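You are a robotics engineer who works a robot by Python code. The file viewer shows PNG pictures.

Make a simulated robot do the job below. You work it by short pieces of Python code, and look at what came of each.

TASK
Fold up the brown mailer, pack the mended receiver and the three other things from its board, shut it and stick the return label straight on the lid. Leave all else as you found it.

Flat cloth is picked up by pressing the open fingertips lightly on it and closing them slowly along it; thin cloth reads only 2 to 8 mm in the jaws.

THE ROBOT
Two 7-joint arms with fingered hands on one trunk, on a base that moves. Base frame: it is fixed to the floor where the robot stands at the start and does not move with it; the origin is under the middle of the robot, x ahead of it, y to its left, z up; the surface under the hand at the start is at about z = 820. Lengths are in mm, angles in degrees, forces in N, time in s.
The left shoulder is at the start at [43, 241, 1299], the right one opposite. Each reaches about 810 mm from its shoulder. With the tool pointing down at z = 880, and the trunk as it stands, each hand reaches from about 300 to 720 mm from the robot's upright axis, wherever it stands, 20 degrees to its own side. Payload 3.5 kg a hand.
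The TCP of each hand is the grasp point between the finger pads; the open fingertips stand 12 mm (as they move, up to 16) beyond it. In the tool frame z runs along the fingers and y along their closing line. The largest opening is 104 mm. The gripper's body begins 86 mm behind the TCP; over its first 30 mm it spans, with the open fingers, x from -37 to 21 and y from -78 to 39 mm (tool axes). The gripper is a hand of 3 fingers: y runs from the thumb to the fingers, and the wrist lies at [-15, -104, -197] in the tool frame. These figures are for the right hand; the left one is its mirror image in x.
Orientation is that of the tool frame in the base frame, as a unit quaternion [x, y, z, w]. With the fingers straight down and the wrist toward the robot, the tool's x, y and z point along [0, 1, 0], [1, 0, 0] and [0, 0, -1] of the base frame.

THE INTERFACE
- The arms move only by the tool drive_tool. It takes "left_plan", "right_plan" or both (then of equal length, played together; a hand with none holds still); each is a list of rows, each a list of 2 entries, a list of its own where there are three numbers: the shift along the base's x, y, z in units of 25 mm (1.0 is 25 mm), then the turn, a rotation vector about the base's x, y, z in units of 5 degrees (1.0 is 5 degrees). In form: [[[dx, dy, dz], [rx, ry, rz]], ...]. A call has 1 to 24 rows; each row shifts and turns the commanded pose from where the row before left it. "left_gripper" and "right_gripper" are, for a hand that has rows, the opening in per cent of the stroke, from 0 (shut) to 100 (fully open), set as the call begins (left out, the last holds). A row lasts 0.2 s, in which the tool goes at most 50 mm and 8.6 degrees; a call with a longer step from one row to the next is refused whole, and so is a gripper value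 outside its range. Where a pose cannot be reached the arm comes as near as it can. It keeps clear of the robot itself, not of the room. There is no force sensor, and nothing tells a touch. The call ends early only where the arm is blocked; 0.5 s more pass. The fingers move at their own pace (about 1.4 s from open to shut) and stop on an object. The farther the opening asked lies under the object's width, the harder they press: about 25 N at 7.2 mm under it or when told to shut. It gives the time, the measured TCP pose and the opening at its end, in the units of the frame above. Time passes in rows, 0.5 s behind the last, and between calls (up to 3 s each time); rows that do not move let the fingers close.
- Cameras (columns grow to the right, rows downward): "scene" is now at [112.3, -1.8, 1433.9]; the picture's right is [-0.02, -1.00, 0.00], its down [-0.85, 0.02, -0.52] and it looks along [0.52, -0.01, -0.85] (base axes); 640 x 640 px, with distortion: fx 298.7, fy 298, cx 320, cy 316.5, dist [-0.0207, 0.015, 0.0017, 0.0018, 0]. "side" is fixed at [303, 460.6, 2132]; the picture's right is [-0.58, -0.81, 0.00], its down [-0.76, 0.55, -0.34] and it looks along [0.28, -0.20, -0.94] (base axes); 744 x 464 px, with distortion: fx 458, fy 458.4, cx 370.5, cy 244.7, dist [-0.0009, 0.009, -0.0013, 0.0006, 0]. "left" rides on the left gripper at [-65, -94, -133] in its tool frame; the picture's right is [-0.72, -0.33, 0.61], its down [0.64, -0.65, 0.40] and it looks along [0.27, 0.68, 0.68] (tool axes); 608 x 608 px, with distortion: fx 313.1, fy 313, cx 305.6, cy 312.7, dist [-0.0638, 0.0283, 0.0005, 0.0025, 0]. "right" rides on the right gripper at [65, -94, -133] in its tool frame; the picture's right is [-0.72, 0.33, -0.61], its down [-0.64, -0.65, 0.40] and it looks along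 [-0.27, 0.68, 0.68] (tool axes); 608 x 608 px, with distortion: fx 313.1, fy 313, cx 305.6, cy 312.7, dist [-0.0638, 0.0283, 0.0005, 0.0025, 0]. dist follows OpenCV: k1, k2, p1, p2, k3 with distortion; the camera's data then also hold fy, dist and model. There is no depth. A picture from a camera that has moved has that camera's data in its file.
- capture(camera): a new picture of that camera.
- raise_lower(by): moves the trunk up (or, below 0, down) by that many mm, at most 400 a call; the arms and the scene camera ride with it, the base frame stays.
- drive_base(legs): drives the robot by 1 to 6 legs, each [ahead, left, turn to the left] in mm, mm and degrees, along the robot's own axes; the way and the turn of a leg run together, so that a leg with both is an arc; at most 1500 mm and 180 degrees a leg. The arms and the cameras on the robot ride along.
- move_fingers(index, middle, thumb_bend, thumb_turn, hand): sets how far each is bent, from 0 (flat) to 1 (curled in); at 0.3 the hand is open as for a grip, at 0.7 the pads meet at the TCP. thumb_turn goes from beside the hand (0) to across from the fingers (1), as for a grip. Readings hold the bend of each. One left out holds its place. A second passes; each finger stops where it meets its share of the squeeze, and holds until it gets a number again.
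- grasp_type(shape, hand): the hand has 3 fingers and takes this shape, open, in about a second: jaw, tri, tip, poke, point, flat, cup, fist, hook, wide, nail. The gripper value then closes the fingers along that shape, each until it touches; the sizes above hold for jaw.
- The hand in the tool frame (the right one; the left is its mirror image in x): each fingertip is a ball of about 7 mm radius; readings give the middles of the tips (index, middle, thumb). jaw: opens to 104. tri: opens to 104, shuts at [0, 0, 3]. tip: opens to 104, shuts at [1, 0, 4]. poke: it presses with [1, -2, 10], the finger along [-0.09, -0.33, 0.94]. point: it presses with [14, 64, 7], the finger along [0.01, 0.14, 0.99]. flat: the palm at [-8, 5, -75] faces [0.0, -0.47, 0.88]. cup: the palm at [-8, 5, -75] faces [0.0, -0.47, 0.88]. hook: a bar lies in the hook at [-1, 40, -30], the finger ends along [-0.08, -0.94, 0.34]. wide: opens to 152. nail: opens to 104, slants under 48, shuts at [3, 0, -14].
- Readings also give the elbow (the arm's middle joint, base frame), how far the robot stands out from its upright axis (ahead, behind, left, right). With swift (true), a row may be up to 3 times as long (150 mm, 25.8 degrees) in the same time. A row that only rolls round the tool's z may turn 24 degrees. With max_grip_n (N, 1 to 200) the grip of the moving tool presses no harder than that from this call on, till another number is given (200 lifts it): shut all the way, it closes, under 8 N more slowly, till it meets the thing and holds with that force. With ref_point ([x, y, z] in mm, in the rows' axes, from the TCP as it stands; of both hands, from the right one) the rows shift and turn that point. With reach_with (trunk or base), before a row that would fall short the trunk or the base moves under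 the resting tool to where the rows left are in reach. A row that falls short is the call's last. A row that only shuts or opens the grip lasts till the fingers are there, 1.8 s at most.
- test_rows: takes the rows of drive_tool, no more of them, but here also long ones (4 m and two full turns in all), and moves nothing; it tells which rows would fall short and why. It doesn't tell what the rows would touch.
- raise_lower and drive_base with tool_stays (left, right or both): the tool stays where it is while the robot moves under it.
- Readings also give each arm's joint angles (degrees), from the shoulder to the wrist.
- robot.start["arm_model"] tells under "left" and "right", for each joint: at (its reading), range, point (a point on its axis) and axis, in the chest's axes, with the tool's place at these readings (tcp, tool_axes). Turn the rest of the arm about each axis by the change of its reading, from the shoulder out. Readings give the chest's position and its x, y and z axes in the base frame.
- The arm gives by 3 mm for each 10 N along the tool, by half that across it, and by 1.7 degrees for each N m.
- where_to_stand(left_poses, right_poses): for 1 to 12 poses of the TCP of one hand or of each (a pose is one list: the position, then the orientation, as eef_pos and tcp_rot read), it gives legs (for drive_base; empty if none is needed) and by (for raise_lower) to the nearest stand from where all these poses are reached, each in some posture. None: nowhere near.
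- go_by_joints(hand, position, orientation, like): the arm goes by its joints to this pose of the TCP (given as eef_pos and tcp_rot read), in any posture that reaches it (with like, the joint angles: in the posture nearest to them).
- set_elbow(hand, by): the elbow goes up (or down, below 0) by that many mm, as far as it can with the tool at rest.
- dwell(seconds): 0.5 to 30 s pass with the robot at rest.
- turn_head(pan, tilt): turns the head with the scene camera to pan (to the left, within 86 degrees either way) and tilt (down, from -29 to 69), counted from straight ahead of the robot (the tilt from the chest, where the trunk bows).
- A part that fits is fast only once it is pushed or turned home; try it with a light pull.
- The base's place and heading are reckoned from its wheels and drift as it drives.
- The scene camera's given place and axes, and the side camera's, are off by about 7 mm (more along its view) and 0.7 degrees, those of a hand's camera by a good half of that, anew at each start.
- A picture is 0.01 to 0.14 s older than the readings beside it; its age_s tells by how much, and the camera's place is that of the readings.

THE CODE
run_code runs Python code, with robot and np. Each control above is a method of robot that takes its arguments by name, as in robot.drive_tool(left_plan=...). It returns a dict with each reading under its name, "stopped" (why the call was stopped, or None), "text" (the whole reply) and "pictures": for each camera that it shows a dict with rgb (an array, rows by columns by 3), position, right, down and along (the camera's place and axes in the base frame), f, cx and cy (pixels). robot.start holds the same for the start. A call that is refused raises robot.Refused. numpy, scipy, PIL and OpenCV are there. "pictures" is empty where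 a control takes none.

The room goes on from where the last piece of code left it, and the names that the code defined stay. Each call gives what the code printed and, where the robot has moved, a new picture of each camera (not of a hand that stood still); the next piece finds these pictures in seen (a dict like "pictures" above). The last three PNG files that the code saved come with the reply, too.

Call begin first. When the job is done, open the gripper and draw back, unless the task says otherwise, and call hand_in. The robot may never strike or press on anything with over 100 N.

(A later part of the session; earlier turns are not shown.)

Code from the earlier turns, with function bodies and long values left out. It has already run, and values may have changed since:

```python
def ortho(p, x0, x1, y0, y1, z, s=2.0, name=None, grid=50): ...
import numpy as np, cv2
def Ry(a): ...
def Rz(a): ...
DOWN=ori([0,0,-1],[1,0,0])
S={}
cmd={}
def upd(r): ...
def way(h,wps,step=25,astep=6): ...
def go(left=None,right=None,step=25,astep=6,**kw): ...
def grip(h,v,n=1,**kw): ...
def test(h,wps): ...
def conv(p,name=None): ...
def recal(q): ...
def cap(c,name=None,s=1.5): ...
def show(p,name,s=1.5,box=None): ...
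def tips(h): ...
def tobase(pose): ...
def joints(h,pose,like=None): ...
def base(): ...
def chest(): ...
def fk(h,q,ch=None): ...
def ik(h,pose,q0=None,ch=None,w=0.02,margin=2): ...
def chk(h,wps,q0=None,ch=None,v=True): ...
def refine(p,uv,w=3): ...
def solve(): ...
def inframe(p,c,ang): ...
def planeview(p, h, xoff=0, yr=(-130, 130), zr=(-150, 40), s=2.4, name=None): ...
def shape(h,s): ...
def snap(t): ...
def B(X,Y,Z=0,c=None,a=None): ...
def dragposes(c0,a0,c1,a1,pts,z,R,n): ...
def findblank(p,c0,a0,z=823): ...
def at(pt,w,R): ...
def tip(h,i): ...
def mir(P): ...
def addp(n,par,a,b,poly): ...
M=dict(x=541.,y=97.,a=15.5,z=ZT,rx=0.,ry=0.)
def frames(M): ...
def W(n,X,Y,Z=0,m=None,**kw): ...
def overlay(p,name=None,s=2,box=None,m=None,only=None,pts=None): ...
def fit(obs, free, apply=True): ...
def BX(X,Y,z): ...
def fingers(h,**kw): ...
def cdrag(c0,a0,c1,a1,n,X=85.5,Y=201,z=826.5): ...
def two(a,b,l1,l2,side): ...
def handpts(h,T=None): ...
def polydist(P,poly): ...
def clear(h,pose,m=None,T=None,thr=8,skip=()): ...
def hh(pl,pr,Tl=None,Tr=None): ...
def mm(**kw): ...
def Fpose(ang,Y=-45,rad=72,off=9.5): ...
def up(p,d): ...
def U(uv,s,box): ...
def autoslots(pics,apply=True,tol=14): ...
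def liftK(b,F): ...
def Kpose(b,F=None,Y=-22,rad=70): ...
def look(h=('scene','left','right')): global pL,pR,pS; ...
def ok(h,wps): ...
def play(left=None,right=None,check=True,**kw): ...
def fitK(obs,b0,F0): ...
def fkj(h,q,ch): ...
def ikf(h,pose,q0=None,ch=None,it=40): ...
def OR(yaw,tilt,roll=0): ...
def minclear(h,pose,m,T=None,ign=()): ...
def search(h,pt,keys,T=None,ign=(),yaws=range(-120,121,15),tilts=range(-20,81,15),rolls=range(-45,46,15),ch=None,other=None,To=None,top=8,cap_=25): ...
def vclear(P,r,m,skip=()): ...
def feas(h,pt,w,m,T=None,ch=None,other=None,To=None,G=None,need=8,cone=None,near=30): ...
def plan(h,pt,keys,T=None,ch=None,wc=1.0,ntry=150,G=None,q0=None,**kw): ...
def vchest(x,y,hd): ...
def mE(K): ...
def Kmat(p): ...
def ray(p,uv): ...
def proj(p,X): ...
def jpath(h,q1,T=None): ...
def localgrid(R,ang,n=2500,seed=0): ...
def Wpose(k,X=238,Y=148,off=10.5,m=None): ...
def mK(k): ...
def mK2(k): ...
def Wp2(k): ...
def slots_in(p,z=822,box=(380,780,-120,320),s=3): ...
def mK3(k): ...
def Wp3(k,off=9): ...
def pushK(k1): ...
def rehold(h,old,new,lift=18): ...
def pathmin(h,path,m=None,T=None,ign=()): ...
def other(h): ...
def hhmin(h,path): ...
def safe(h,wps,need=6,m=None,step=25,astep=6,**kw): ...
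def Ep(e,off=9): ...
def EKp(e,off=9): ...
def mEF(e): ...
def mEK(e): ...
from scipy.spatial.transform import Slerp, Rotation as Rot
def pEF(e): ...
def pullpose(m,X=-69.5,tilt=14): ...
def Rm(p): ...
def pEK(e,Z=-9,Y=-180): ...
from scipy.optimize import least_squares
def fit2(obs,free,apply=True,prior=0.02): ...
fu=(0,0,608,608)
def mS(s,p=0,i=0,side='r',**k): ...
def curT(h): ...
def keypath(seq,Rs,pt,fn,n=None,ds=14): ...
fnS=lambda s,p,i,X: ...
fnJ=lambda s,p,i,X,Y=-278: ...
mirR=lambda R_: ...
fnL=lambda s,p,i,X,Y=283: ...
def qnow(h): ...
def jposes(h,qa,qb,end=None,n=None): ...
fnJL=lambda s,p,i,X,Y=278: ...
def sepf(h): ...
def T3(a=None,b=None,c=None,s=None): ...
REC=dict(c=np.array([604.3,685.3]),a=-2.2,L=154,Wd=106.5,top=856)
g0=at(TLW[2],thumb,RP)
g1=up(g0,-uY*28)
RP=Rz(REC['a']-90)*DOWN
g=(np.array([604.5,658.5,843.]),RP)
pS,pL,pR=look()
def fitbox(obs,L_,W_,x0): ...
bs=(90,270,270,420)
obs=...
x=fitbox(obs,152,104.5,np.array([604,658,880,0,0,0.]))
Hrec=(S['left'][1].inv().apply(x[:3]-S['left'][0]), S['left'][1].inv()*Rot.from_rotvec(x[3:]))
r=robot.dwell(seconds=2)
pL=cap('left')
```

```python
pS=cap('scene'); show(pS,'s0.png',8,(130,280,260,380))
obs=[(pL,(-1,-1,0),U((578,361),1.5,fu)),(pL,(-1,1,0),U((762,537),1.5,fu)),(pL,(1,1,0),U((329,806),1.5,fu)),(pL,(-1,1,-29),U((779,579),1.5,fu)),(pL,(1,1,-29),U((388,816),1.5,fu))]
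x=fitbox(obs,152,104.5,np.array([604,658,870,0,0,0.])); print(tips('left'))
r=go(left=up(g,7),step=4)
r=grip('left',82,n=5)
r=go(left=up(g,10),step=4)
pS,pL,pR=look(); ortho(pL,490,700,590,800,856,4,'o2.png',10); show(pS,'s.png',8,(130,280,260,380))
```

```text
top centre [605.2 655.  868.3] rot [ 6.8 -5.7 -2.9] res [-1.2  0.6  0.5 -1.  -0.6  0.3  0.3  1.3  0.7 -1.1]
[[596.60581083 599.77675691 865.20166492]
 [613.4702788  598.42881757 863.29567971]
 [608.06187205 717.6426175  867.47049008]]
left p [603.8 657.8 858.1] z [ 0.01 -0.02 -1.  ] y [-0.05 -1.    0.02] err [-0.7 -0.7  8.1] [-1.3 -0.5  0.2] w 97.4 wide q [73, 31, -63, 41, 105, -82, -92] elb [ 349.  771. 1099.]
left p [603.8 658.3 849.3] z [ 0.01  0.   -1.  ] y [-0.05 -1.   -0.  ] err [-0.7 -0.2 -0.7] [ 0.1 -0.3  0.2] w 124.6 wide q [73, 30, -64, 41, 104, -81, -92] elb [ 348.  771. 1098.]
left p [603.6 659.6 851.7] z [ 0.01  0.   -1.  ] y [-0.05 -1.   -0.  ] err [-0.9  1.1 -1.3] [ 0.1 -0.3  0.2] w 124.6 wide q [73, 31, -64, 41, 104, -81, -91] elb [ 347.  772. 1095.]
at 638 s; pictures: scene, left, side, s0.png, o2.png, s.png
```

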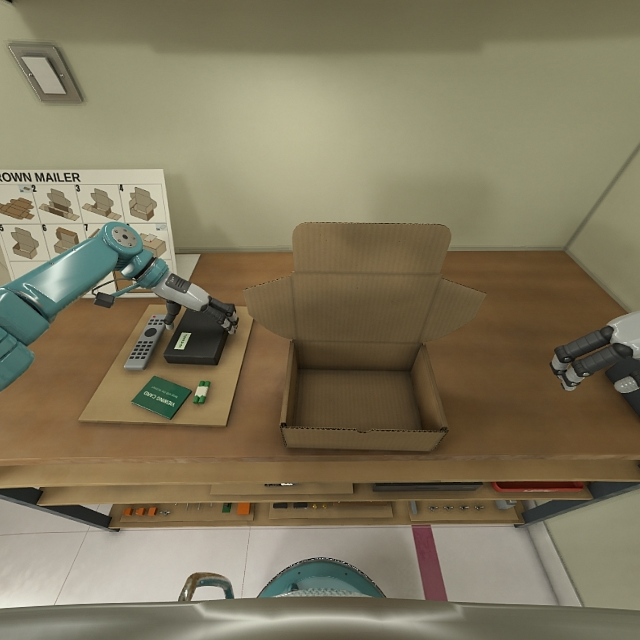

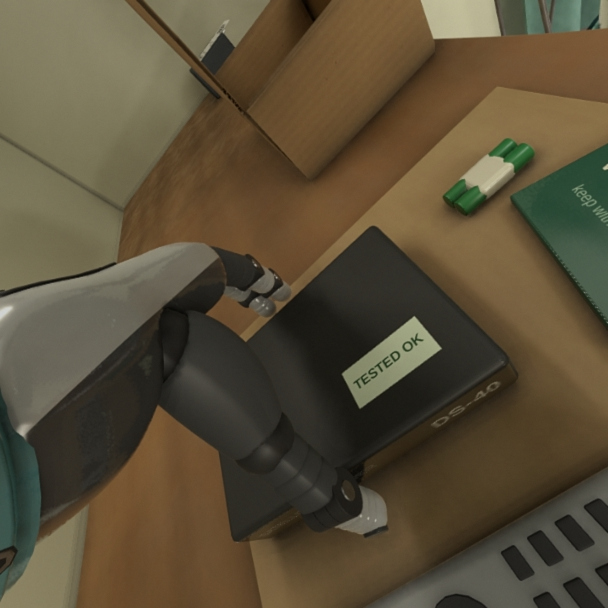

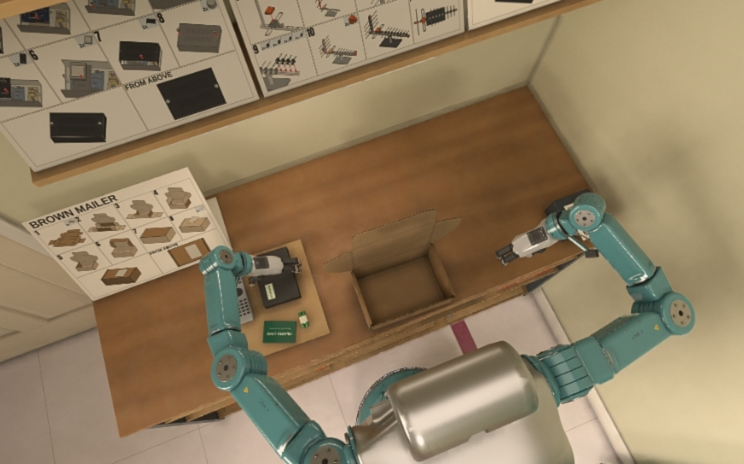

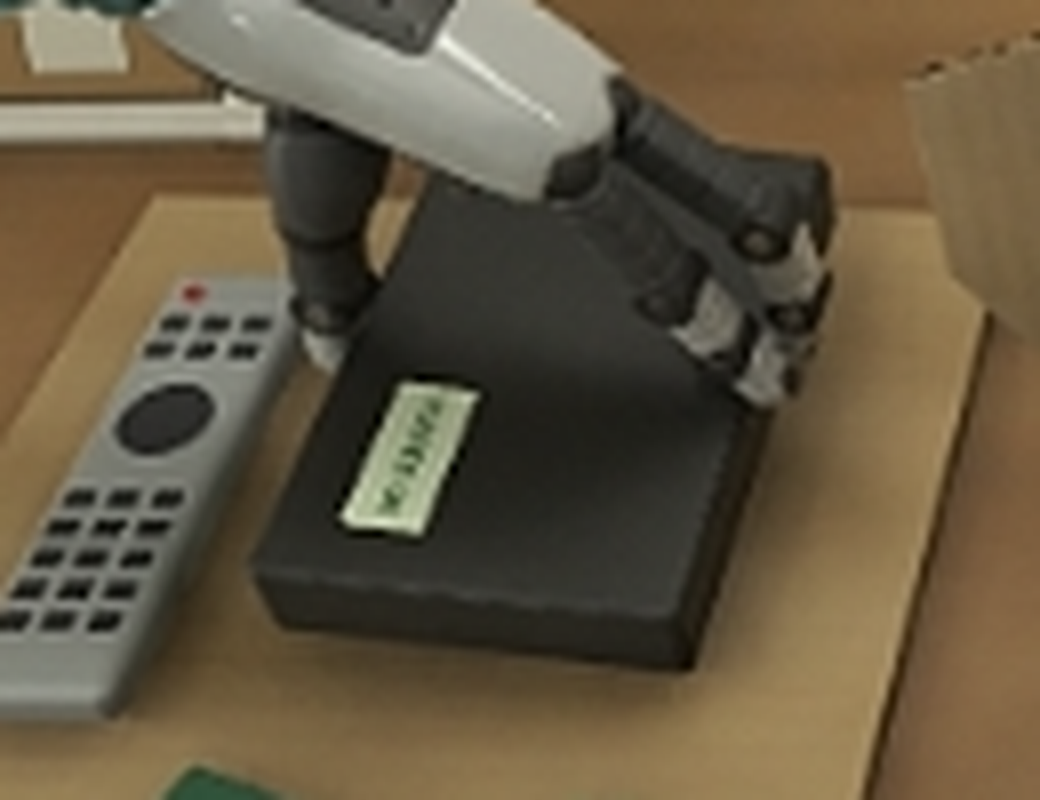

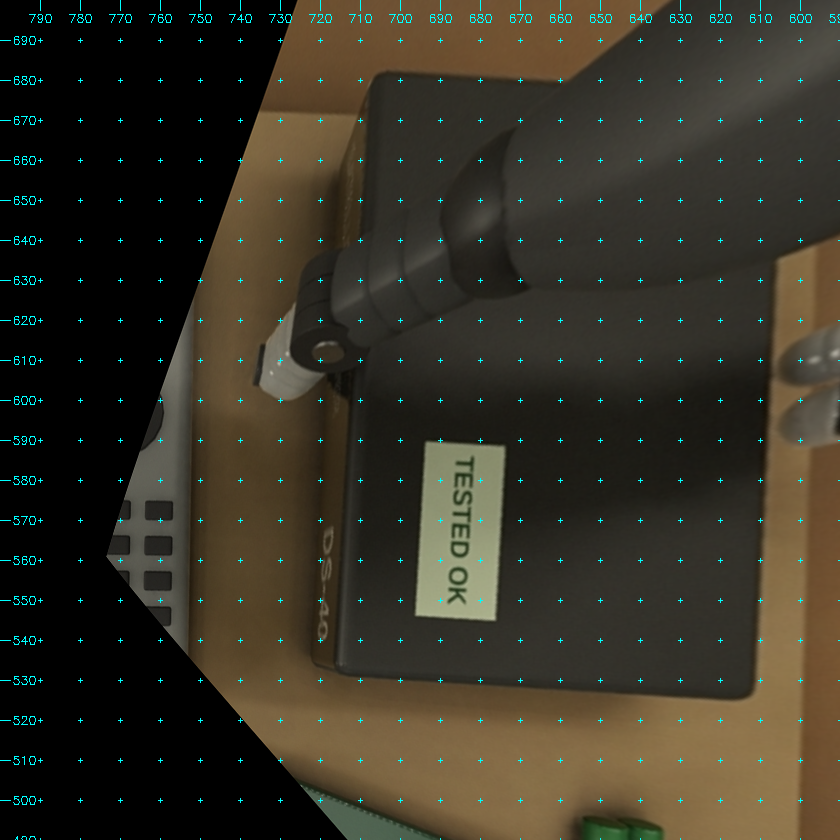

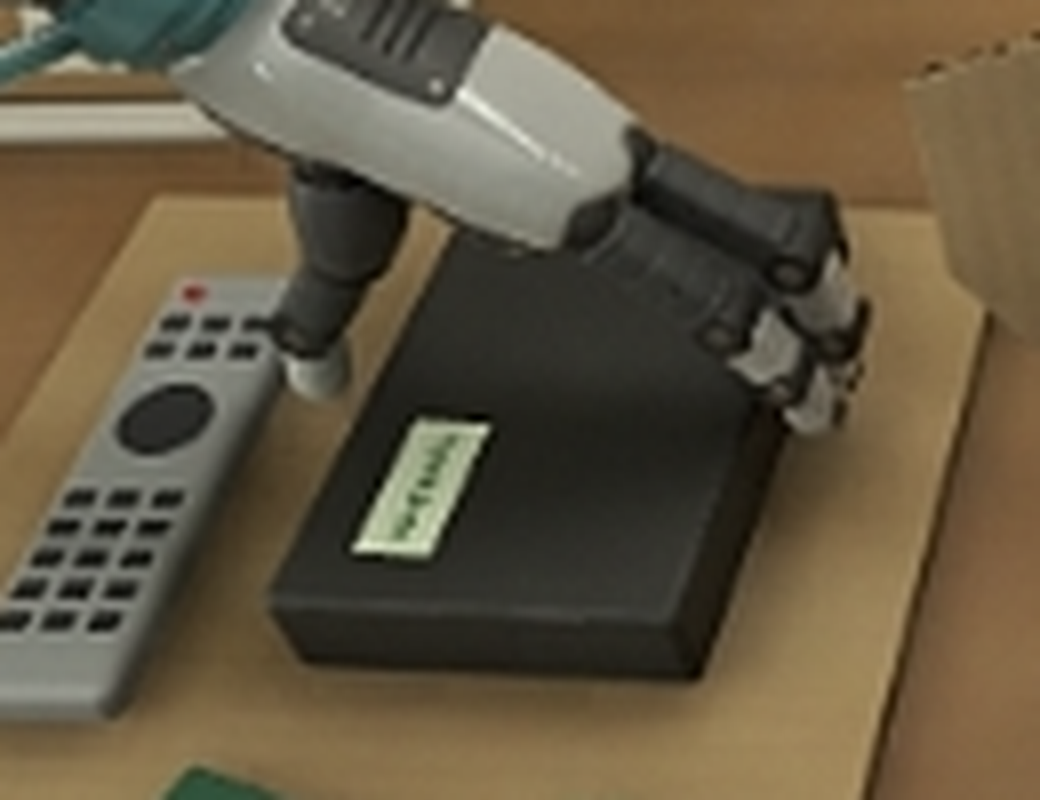

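```python
REC.update(c=np.array([603.7,659.3]),a=-3.6)
RP=Rz(REC['a']-90)*DOWN; uY=Rz(REC['a']).apply([0,1,0])
r=grip('left',88,n=2)
g=(np.r_[REC['c'],841.5]-uY*5,RP)
r=go(left=[up(g,8),g],step=4)
r=grip('left',0,n=7,max_grip_n=40)
for i in range(4):
    print(np.round(curT('left'),1).tolist(),r['left_grip_width'],r['left_bend'],np.round(S['left'][0]-cmd['left'][0],1))
    r=robot.dwell(seconds=1); upd(r)
pS,pL,pR=look(); show(pS,'s.png',8,(130,280,260,380)); show(pL,'l.png',3,(200,220,540,570))
```

```text
left p [603.7 659.6 851.8] z [ 0.01  0.   -1.  ] y [-0.05 -1.   -0.  ] err [-0.8  1.1 -1.2] [ 0.1 -0.3  0.2] w 133.6 wide q [73, 31, -64, 41, 104, -81, -91] elb [ 347.  772. 1095.]
left p [603.  654.4 838.7] z [ 0.  0. -1.] y [-0.06 -1.   -0.  ] err [-0.3  0.1 -2.8] [ 0.1 -0.2  0.1] w 133.6 wide q [72, 30, -64, 40, 103, -81, -93] elb [ 348.  765. 1089.]
left p [603.1 656.7 842.9] z [ 0.01  0.01 -1.  ] y [-0.06 -1.   -0.01] err [-0.3  2.4  1.4] [ 0.7 -0.4 -0.1] w 106.6 wide q [72, 30, -64, 40, 103, -81, -93] elb [ 352.  765. 1093.]
[[-6.0, 58.6, 1.8], [11.5, 53.3, 4.6], [-1.9, -65.9, -2.0]] 106.6 [0.3, 0.35, 0.18, 0.97] [-0.3  2.4  1.4]
[[-6.4, 57.9, 3.6], [11.5, 53.3, 4.6], [-1.9, -65.9, -2.0]] 108.2 [0.32, 0.35, 0.15, 0.97] [-0.5  1.8  1.2]
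[[-6.4, 57.9, 3.6], [11.5, 53.3, 4.6], [-1.9, -65.9, -2.0]] 108.2 [0.32, 0.35, 0.14, 0.97] [0.1 0.9 1.3]
[[-6.1, 56.7, 2.6], [11.4, 50.9, 4.5], [0.2, -67.1, -2.2]] 107.1 [0.32, 0.35, 0.14, 0.97] [-0.1  0.7  1.4]
at 647 s; pictures: scene, left, side, s.png, l.png
```

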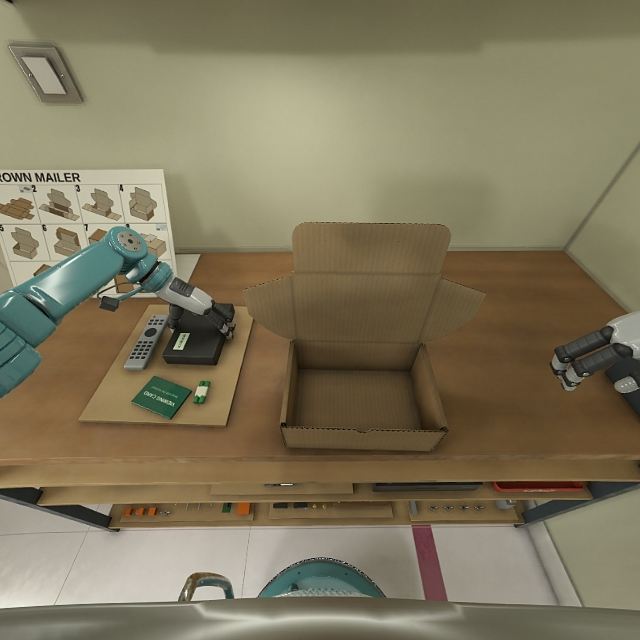

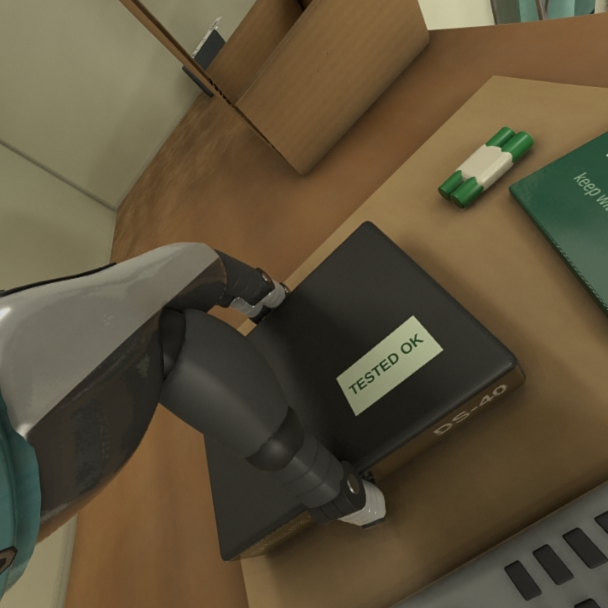

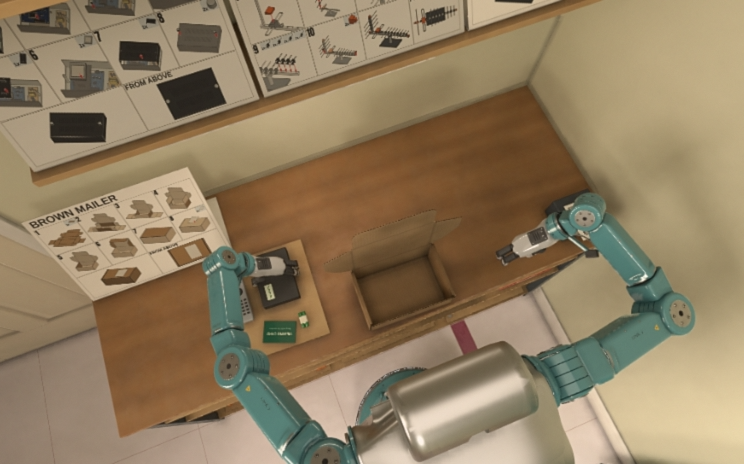

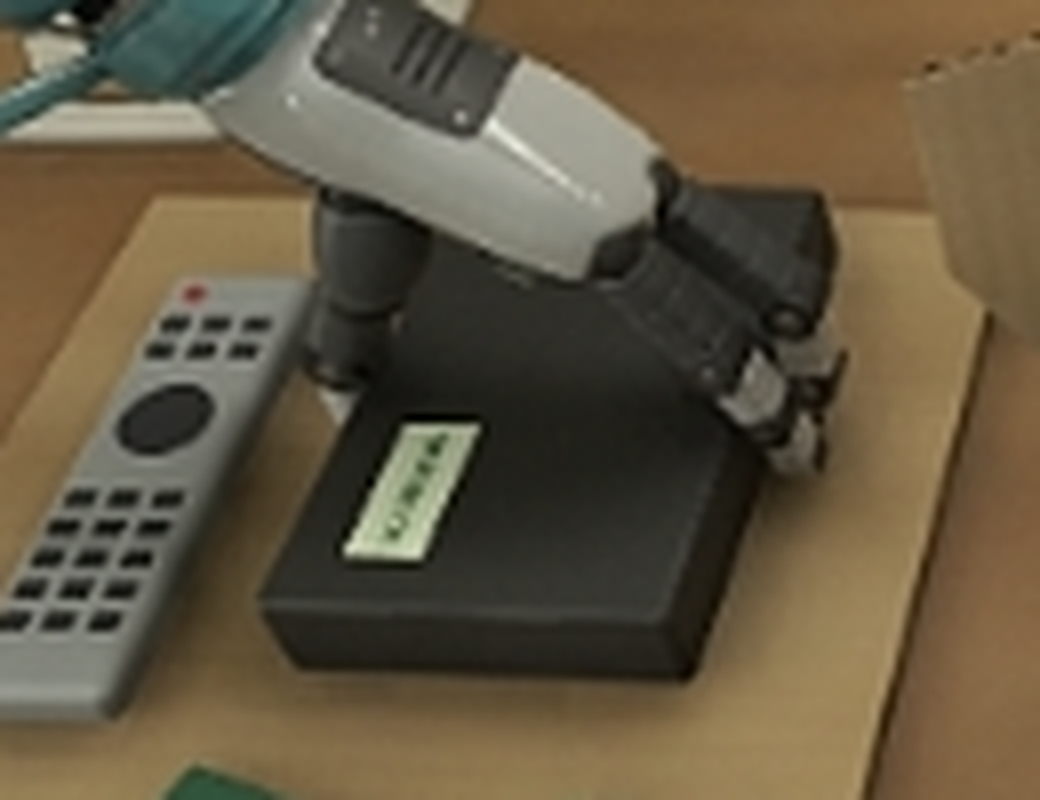

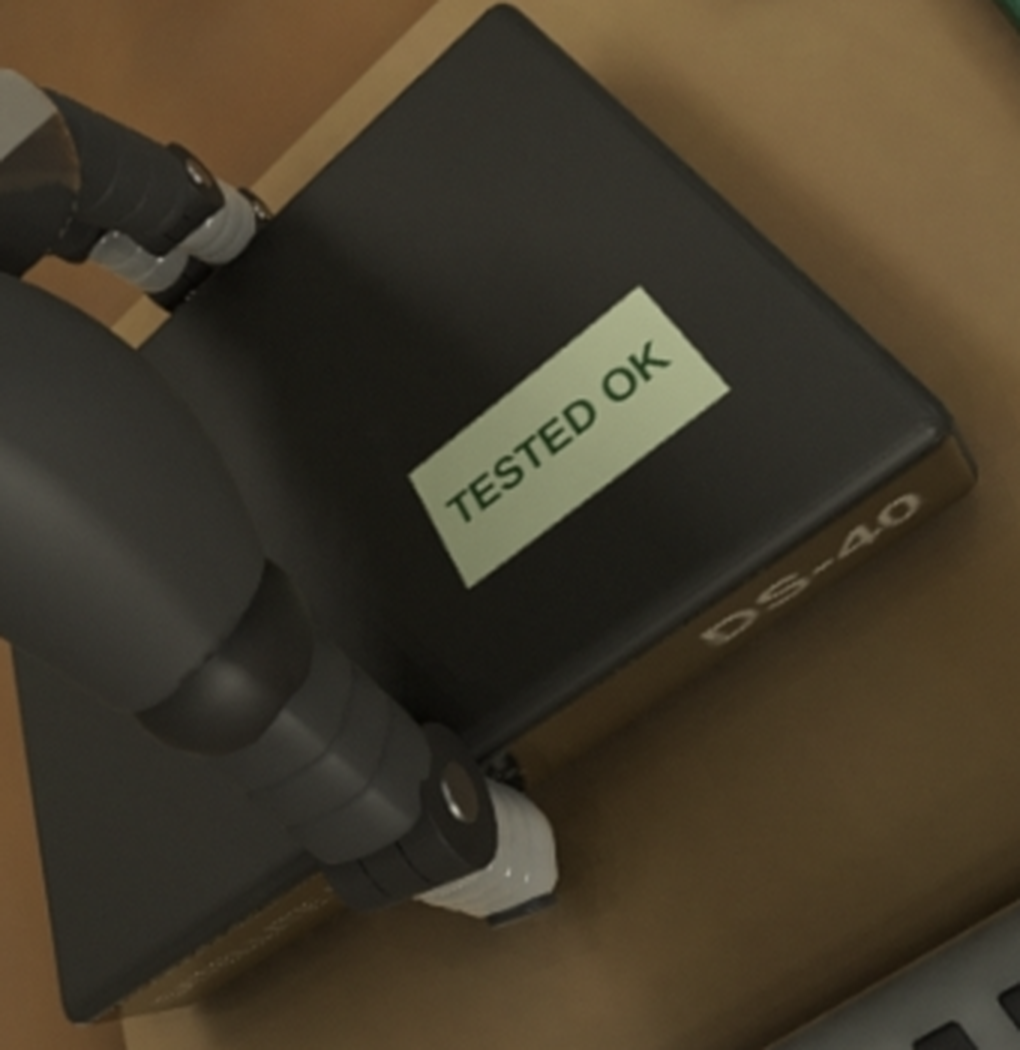

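```python
import cv2
def track(p0,p1,pts):
    g0=cv2.cvtColor(p0['rgb'],cv2.COLOR_RGB2GRAY); g1=cv2.cvtColor(p1['rgb'],cv2.COLOR_RGB2GRAY)
    q,st,_=cv2.calcOpticalFlowPyrLK(g0,g1,np.float32(pts).reshape(-1,1,2),None,winSize=(13,13),maxLevel=2)
    return np.round(q.reshape(-1,2)-np.array(pts),1).tolist()
pA=pL; lp=[(413,316),(443,350),(356,415),(337,379),(367,224)]
r=go(left=up(g,15),step=4)
for i in range(4):
    pB=cap('left'); print(track(pA,pB,lp),np.round(curT('left')[:,1],1),np.round(S['left'][0]-cmd['left'][0],1))
    r=robot.dwell(seconds=2); upd(r)
pS,pL,pR=look(); show(pS,'s.png',8,(130,280,260,380)); show(pL,'l.png',3,(200,220,540,570))
```

```text
left p [602.9 653.9 856.1] z [ 0.01  0.   -1.  ] y [-0.06 -1.   -0.  ] err [-0.5 -0.4 -0.4] [ 0.1 -0.3  0.1] w 107.1 wide q [73, 31, -63, 43, 103, -82, -90] elb [ 351.  771. 1096.]
[[2.8, 1.8], [2.9, 1.6], [2.6, 1.1], [2.5, 1.2], [1.9, 2.8]] [ 59.6  50.6 -68. ] [-0.5 -0.4 -0.4]
[[2.9, 1.8], [3.0, 1.6], [2.6, 1.1], [2.5, 1.1], [2.3, 3.1]] [ 58.7  50.6 -68. ] [-0.5 -0.5 -0.7]
[[3.4, 2.7], [3.7, 3.1], [2.4, 2.4], [2.3, 1.9], [3.6, 3.6]] [ 58.7  51.3 -68.4] [-0.5 -0.5 -0.8]
[[3.6, 2.6], [3.8, 2.5], [2.8, 1.9], [2.7, 1.7], [3.6, 3.6]] [ 58.7  51.3 -67.2] [-0.5 -0.5 -0.8]
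at 656 s; pictures: scene, left, side, s.png, l.png
```

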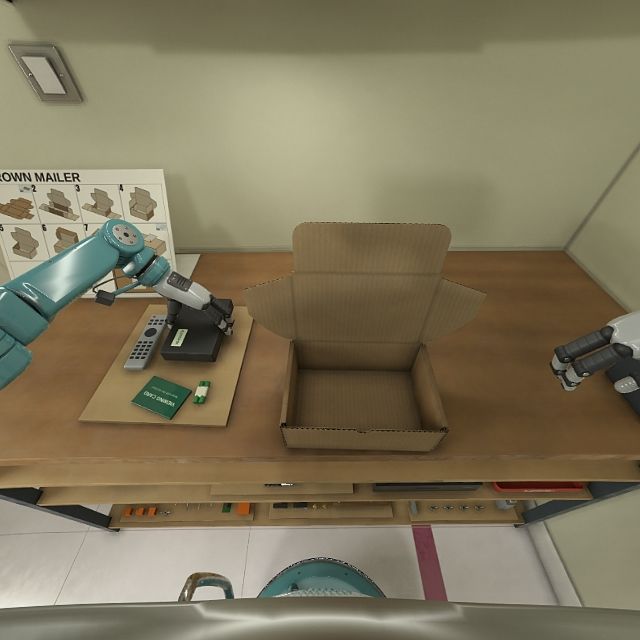

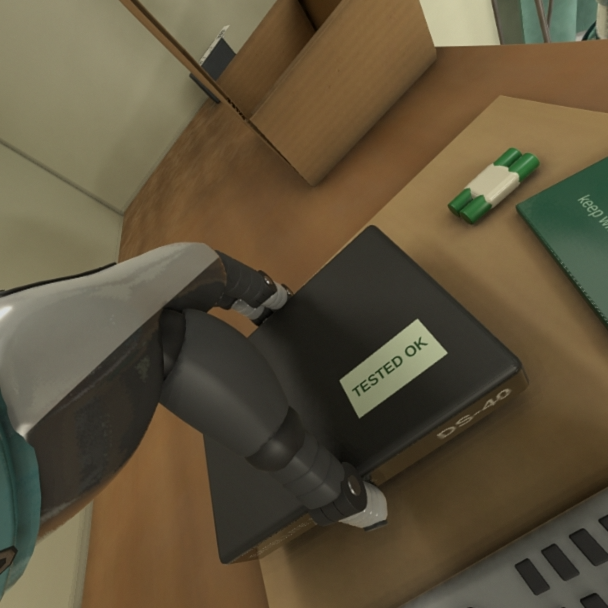

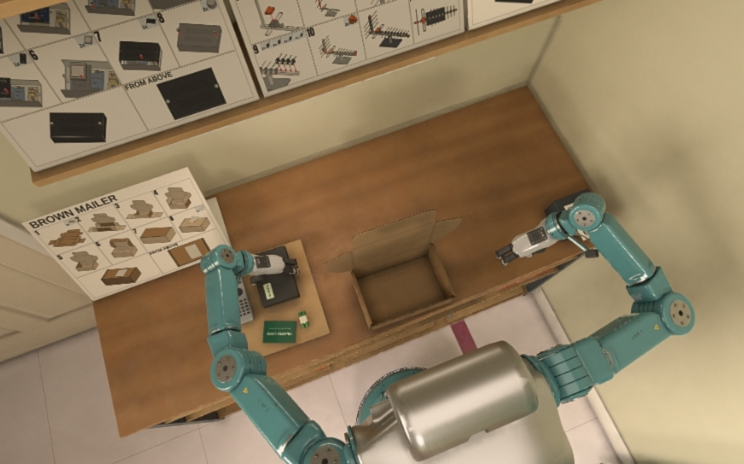

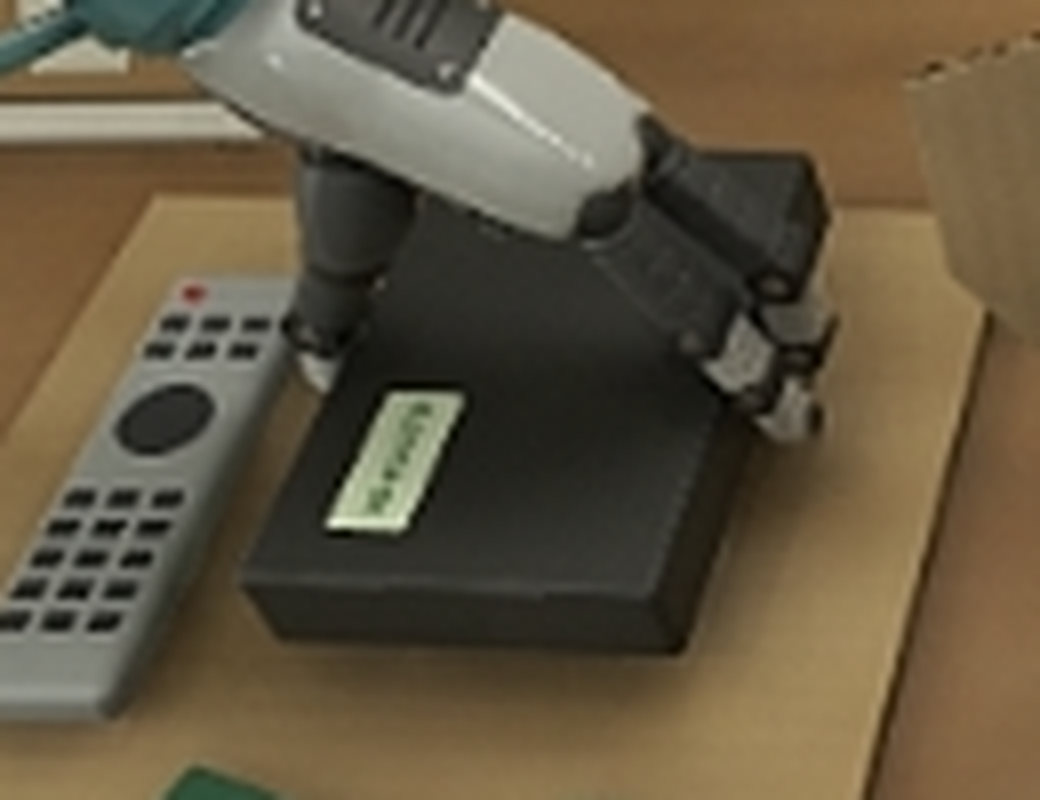

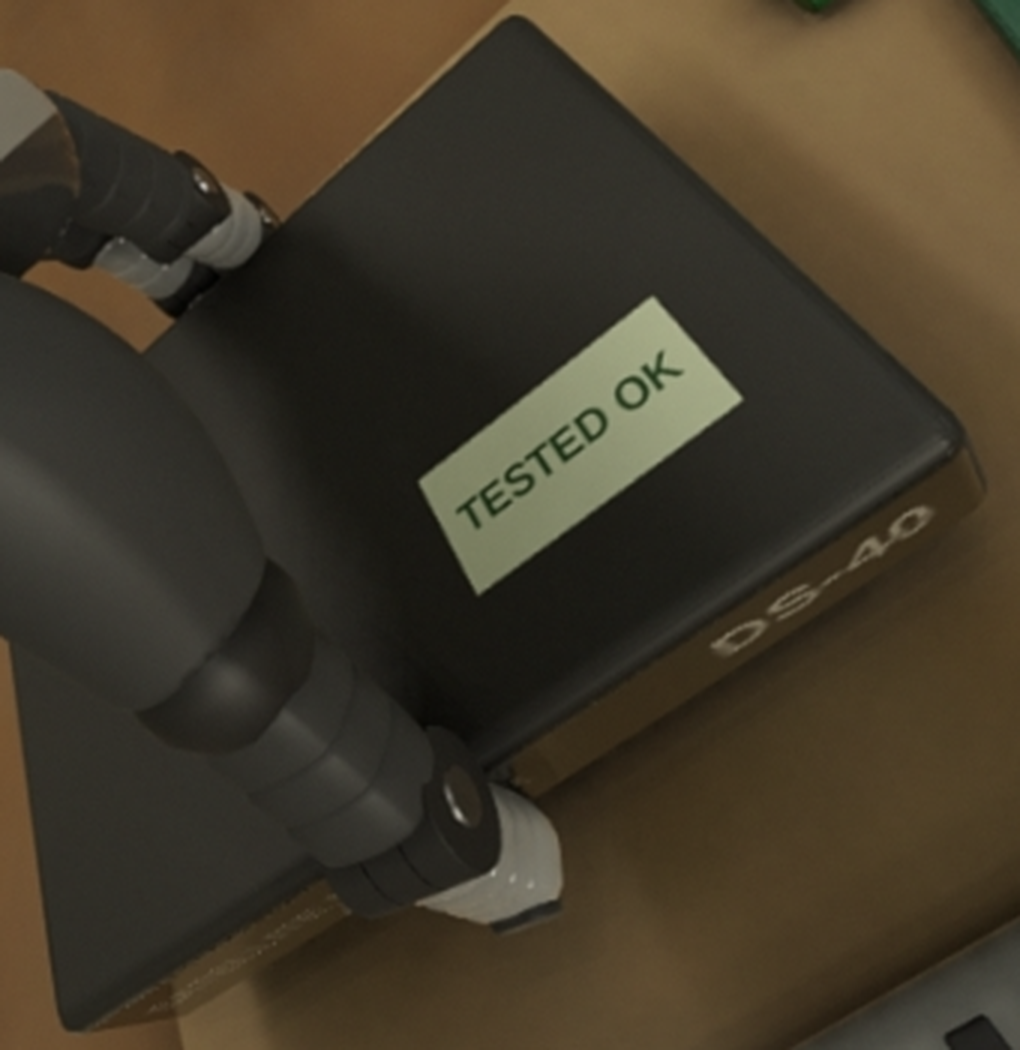

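```python
obs=[(pL,(-1,-1,0),U((515,14),3,(200,220,540,570))),(pL,(-1,1,0),U((958,438),3,(200,220,540,570))),(pL,(1,1,0),U((63,1028),3,(200,220,540,570))),
(pS,(-1,1,0),U((242,580),8,(130,280,260,380))),(pS,(-1,-1,0),U((655,597),8,(130,280,260,380))),(pS,(1,-1,0),U((808,152),8,(130,280,260,380)))]
x=fitbox(obs,152,104.5,np.array([604,658,868,0,0,0.]))
Hrec=(S['left'][1].inv().apply(x[:3]-S['left'][0]), S['left'][1].inv()*Rot.from_rotvec(x[3:])); print(Hrec[0])
TLG=curT('left')
CR=np.array([[sx*77,sy*53.5,dz] for sx in(-1,0,1) for sy in(-1,0,1) for dz in(0,-30)])
def recpts(p): return p[0]+p[1].apply(Hrec[0]+Hrec[1].apply(CR))
RB=Rz(M['a'])*DOWN
pl=(BX(2,0,841),RB); plu=(BX(-2,0,952),RB)
via=[up(g,45),(np.array([520,650,930.]),Rz(-80)*DOWN),(np.array([430,590,952.]),Rz(-40)*DOWN),(BX(-14,130,952),Rz(-8)*DOWN),plu]
wp=way('left',via,step=22,astep=5)
for p in wp[::3]:
    q=Rz(-M['a']).apply(recpts(p)-[M['x'],M['y'],0]); near=q[q[:,1]<205]
    print(np.round(p[0]),'maxX',np.round(near[:,0].max()) if len(near) else None,'minz',round(q[:,2].min()),minclear('left',p,M,TLG,('recv','board')))
print(clear('left',pl,M,TLG,thr=12)); print(np.round(Rz(-M['a']).apply(recpts(pl)-[M['x'],M['y'],0])[[0,1,4,5,12,13,16,17]]))
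print(ok('left',wp[::2]+[plu,pl]))
```

```text
top centre [603.6 660.  867.4] rot [-0.9 -2.3 -2.9] res [-0.5  0.6  0.5 -0.1 -0.1 -0.5  0.1 -0.3 -0.3 -0.8 -0.2  0. ]
[  0.43412827  -6.30384422 -11.73905974]
[603. 654. 872.] maxX None minz 850 (9, 'recv:thumb')
[570. 653. 904.] maxX None minz 882 (40, '')
[520. 650. 930.] maxX None minz 908 (40, '')
[486. 628. 938.] maxX None minz 917 (40, '')
[452. 605. 946.] maxX -19.0 minz 925 (40, '')
[430. 572. 952.] maxX -18.0 minz 930 (40, '')
[430. 517. 952.] maxX 30.0 minz 930 (30, 'Wl:middleP')
[429. 462. 952.] maxX 41.0 minz 930 (29, 'Wl:middleP')
[433. 397. 952.] maxX 43.0 minz 930 (23, 'L:middleP')
[438. 331. 952.] maxX 46.0 minz 930 (17, 'L:index')
{'base:index': 8, 'base:middle': 7, 'F:thumb': 5, 'K:index': 11, 'K:middleP': 11, 'K:middle': 11, 'table:index': 11, 'table:middle': 10}
[[ 50. -76. 851.]
 [ 50. -75. 821.]
 [-57. -77. 849.]
 [-57. -76. 819.]
 [ 48.  78. 856.]
 [ 49.  79. 826.]
 [-59.  77. 854.]
 [-58.  78. 825.]]
True
at 656 s; pictures: scene, side
```

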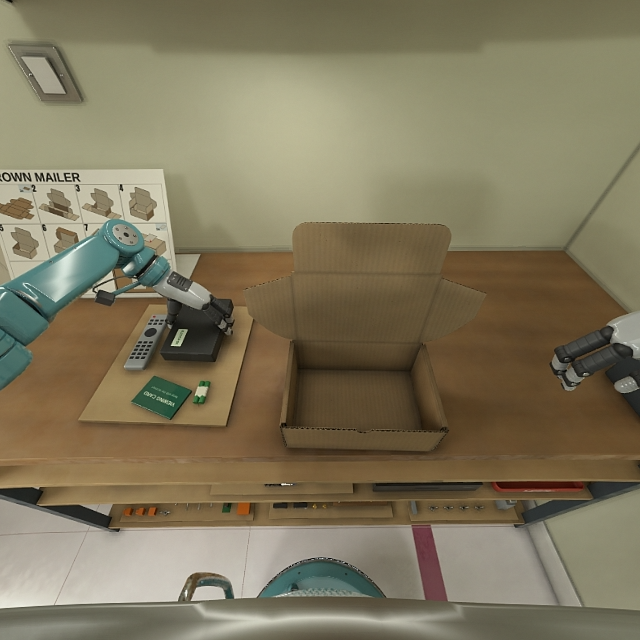

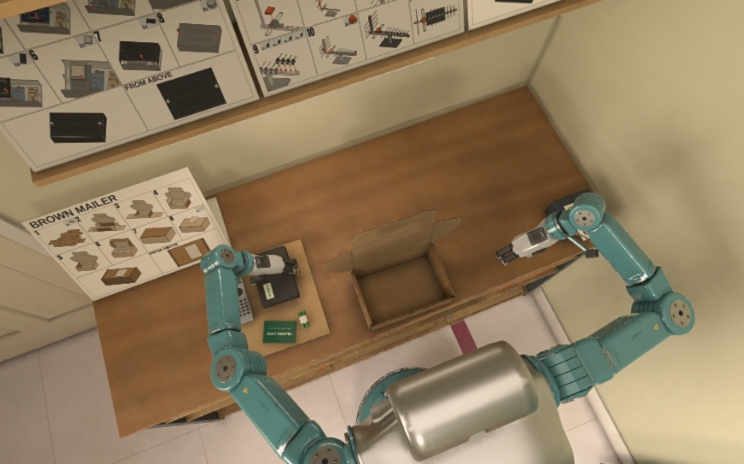

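```python
pl=(BX(5,0,843),RB); plu=(BX(2,0,952),RB)
via[-1]=plu
wp=way('left',via,step=22,astep=5)
r=play(left=wp)
pB=cap('left'); d=track(pA,pB,lp[:4]); print(d,np.round(curT('left')[:,1],1)); show(pB,'l0.png',1.5)
if np.abs(np.array(d)).max()<12:
    r=go(left=[(BX(4,0,870),RB)],step=14); r=go(left=pl,step=6)
pS,pL,pR=look(); show(pS,'s.png',4,(230,260,500,460)); show(pL,'l.png',1.5); print(curT('left'))
```

```text
left p [442.9 332.4 951.4] z [-0.  0. -1.] y [ 1.   -0.03 -0.  ] err [ 1.2  1.1 -0.6] [ 0.1  0.2 -0.2] w 105.2 wide q [83, 3, -87, 110, 40, -104, 97] elb [ 388.  622. 1123.]
[[3.3, 5.2], [2.5, 5.0], [1.8, 3.4], [2.2, 3.0]] [ 55.6  50.8 -67.4]
left p [443.4 331.3 868.4] z [-0.  0. -1.] y [ 1.   -0.03 -0.  ] err [-0.4  0.1 -1.6] [ 0.1  0.3 -0.3] w 105.6 wide q [76, 3, -96, 105, 31, -96, 99] elb [ 374.  624. 1081.]
left p [444.8 330.9 842.7] z [-0.  0. -1.] y [ 1.   -0.03 -0.  ] err [ 0.1 -0.4 -0.3] [ 0.1  0.3 -0.3] w 105.6 wide q [74, 3, -98, 102, 28, -93, 100] elb [ 371.  625. 1070.]
[[ -5.8  55.6   4. ]
 [ 10.7  50.8   4.8]
 [  0.  -68.6  -1.9]]
at 666 s; pictures: scene, left, side, l0.png, s.png, l.png
```

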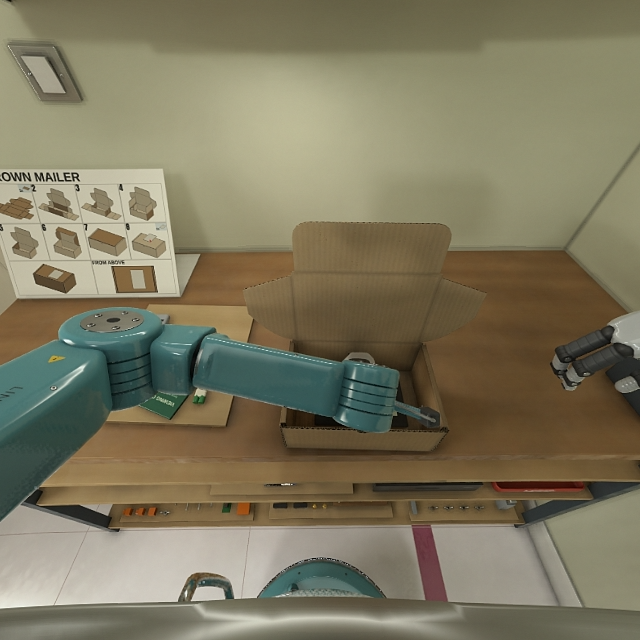

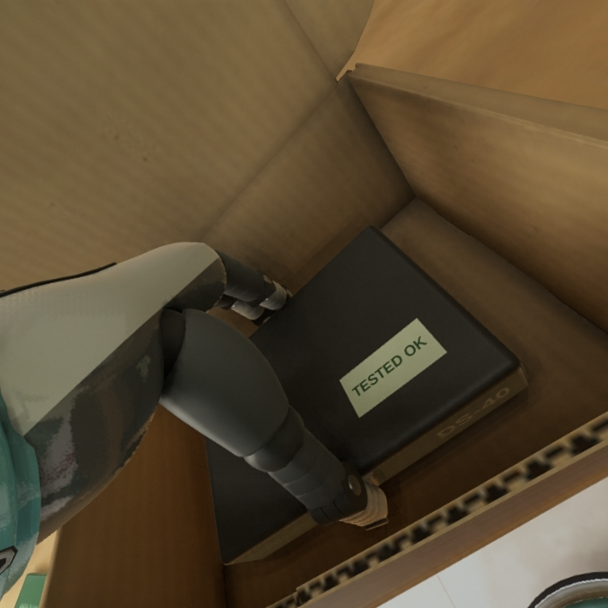

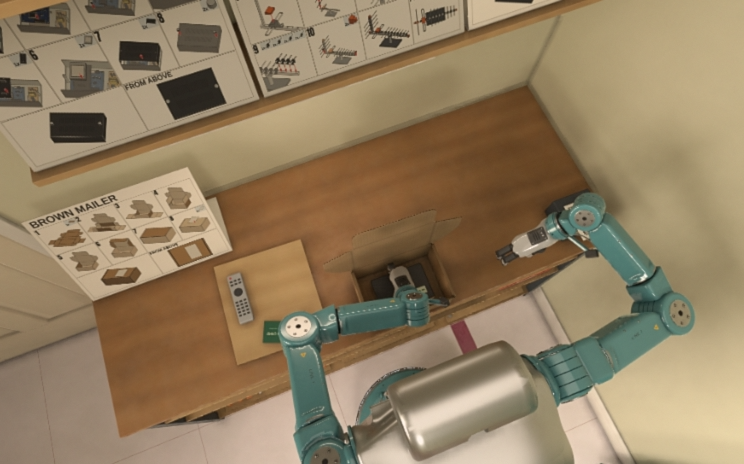

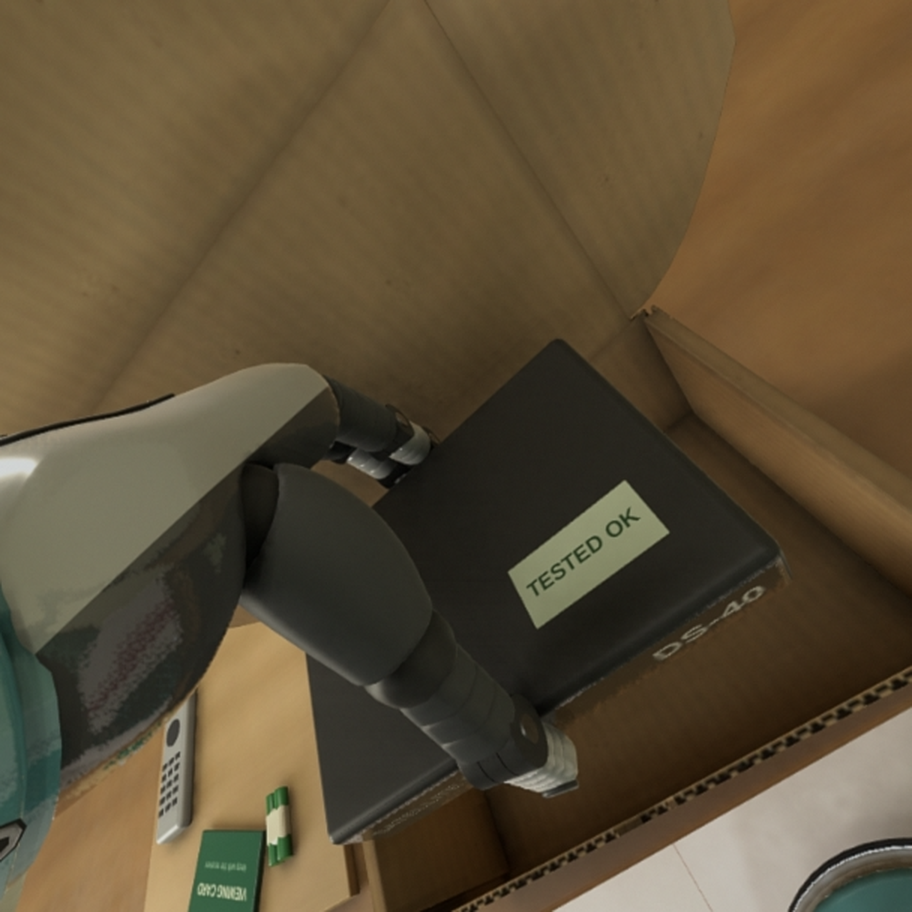

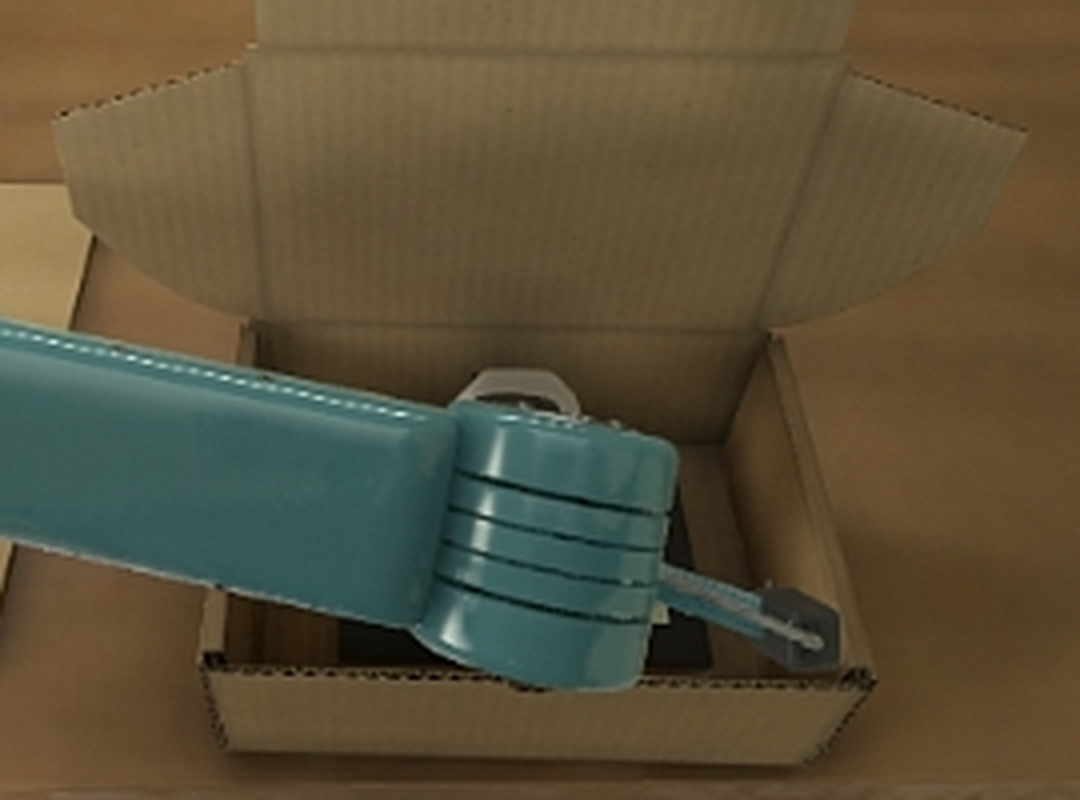

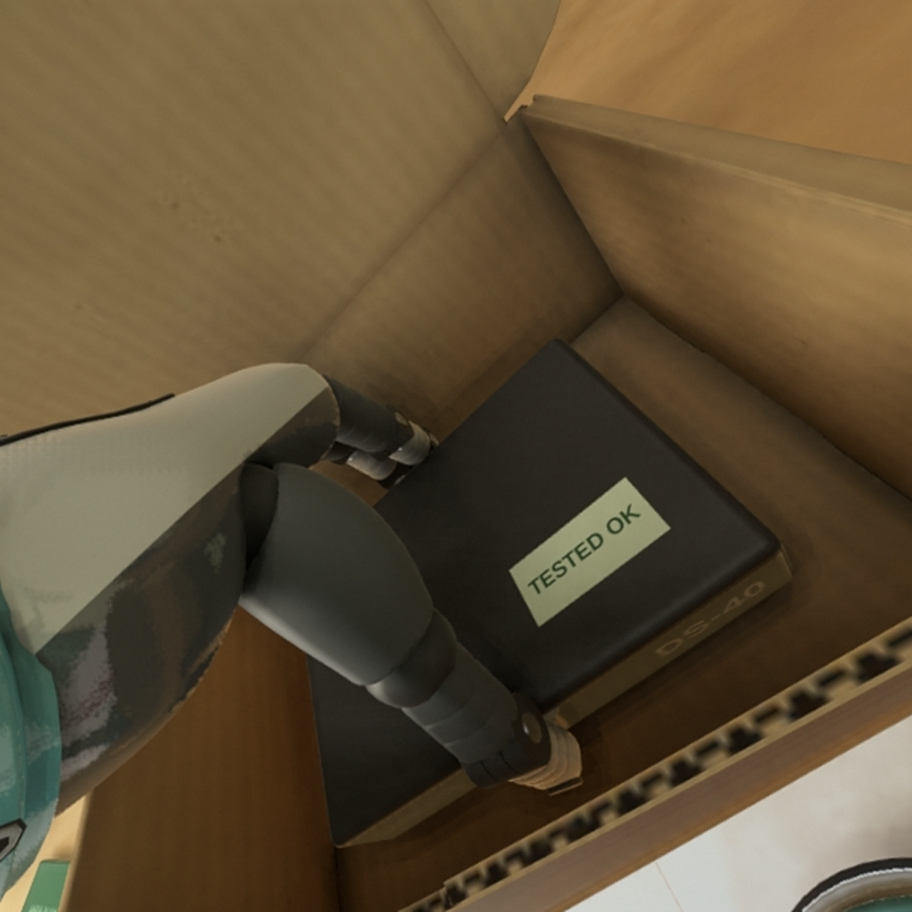

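```python
r=go(left=(BX(5,0,840.5),RB),step=2)
r=grip('left',76,n=4); print(curT('left'))
r=go(left=[(BX(1,0,842),RB),(BX(0,0,875),RB)],step=5)
r=go(left=[(BX(-3,0,950),RB),(BX(-25,90,985),Rz(-15)*DOWN)],step=20)
pS,pL,pR=look(); ortho(pL,340,540,190,470,853,3.5,'o.png',10); overlay(pS,'s.png',4,(230,210,500,460))
```

```text
left p [444.4 332.  840.7] z [-0.  0. -1.] y [ 1.   -0.03 -0.  ] err [-0.4  0.7  0.2] [ 0.1  0.3 -0.3] w 105.6 wide q [73, 3, -99, 102, 28, -92, 100] elb [ 371.  625. 1070.]
left p [444.5 331.9 840.7] z [-0.01  0.   -1.  ] y [ 1.   -0.03 -0.01] err [-0.3  0.7  0.2] [ 0.1  0.3 -0.3] w 117.8 wide q [73, 3, -98, 102, 28, -92, 100] elb [ 371.  625. 1070.]
[[ -6.   59.4   2.5]
 [ 10.   56.    4.8]
 [ -2.8 -72.3  -6.3]]
left p [439.2 331.1 873.5] z [-0.  0. -1.] y [ 1.   -0.03 -0.  ] err [-0.5 -0.2 -1.5] [ 0.1  0.3 -0.3] w 113.6 wide q [76, 3, -96, 106, 32, -97, 100] elb [ 375.  622. 1084.]
left p [416.4 422.5 982.6] z [ 0. -0. -1.] y [ 0.97 -0.26  0.  ] err [-0.7  0.5 -2.4] [-0.1 -0.2 -0. ] w 113.6 wide q [89, 25, -86, 133, 47, -96, 89] elb [ 376.  736. 1157.]
at 672 s; pictures: scene, left, side, o.png, s.png
```

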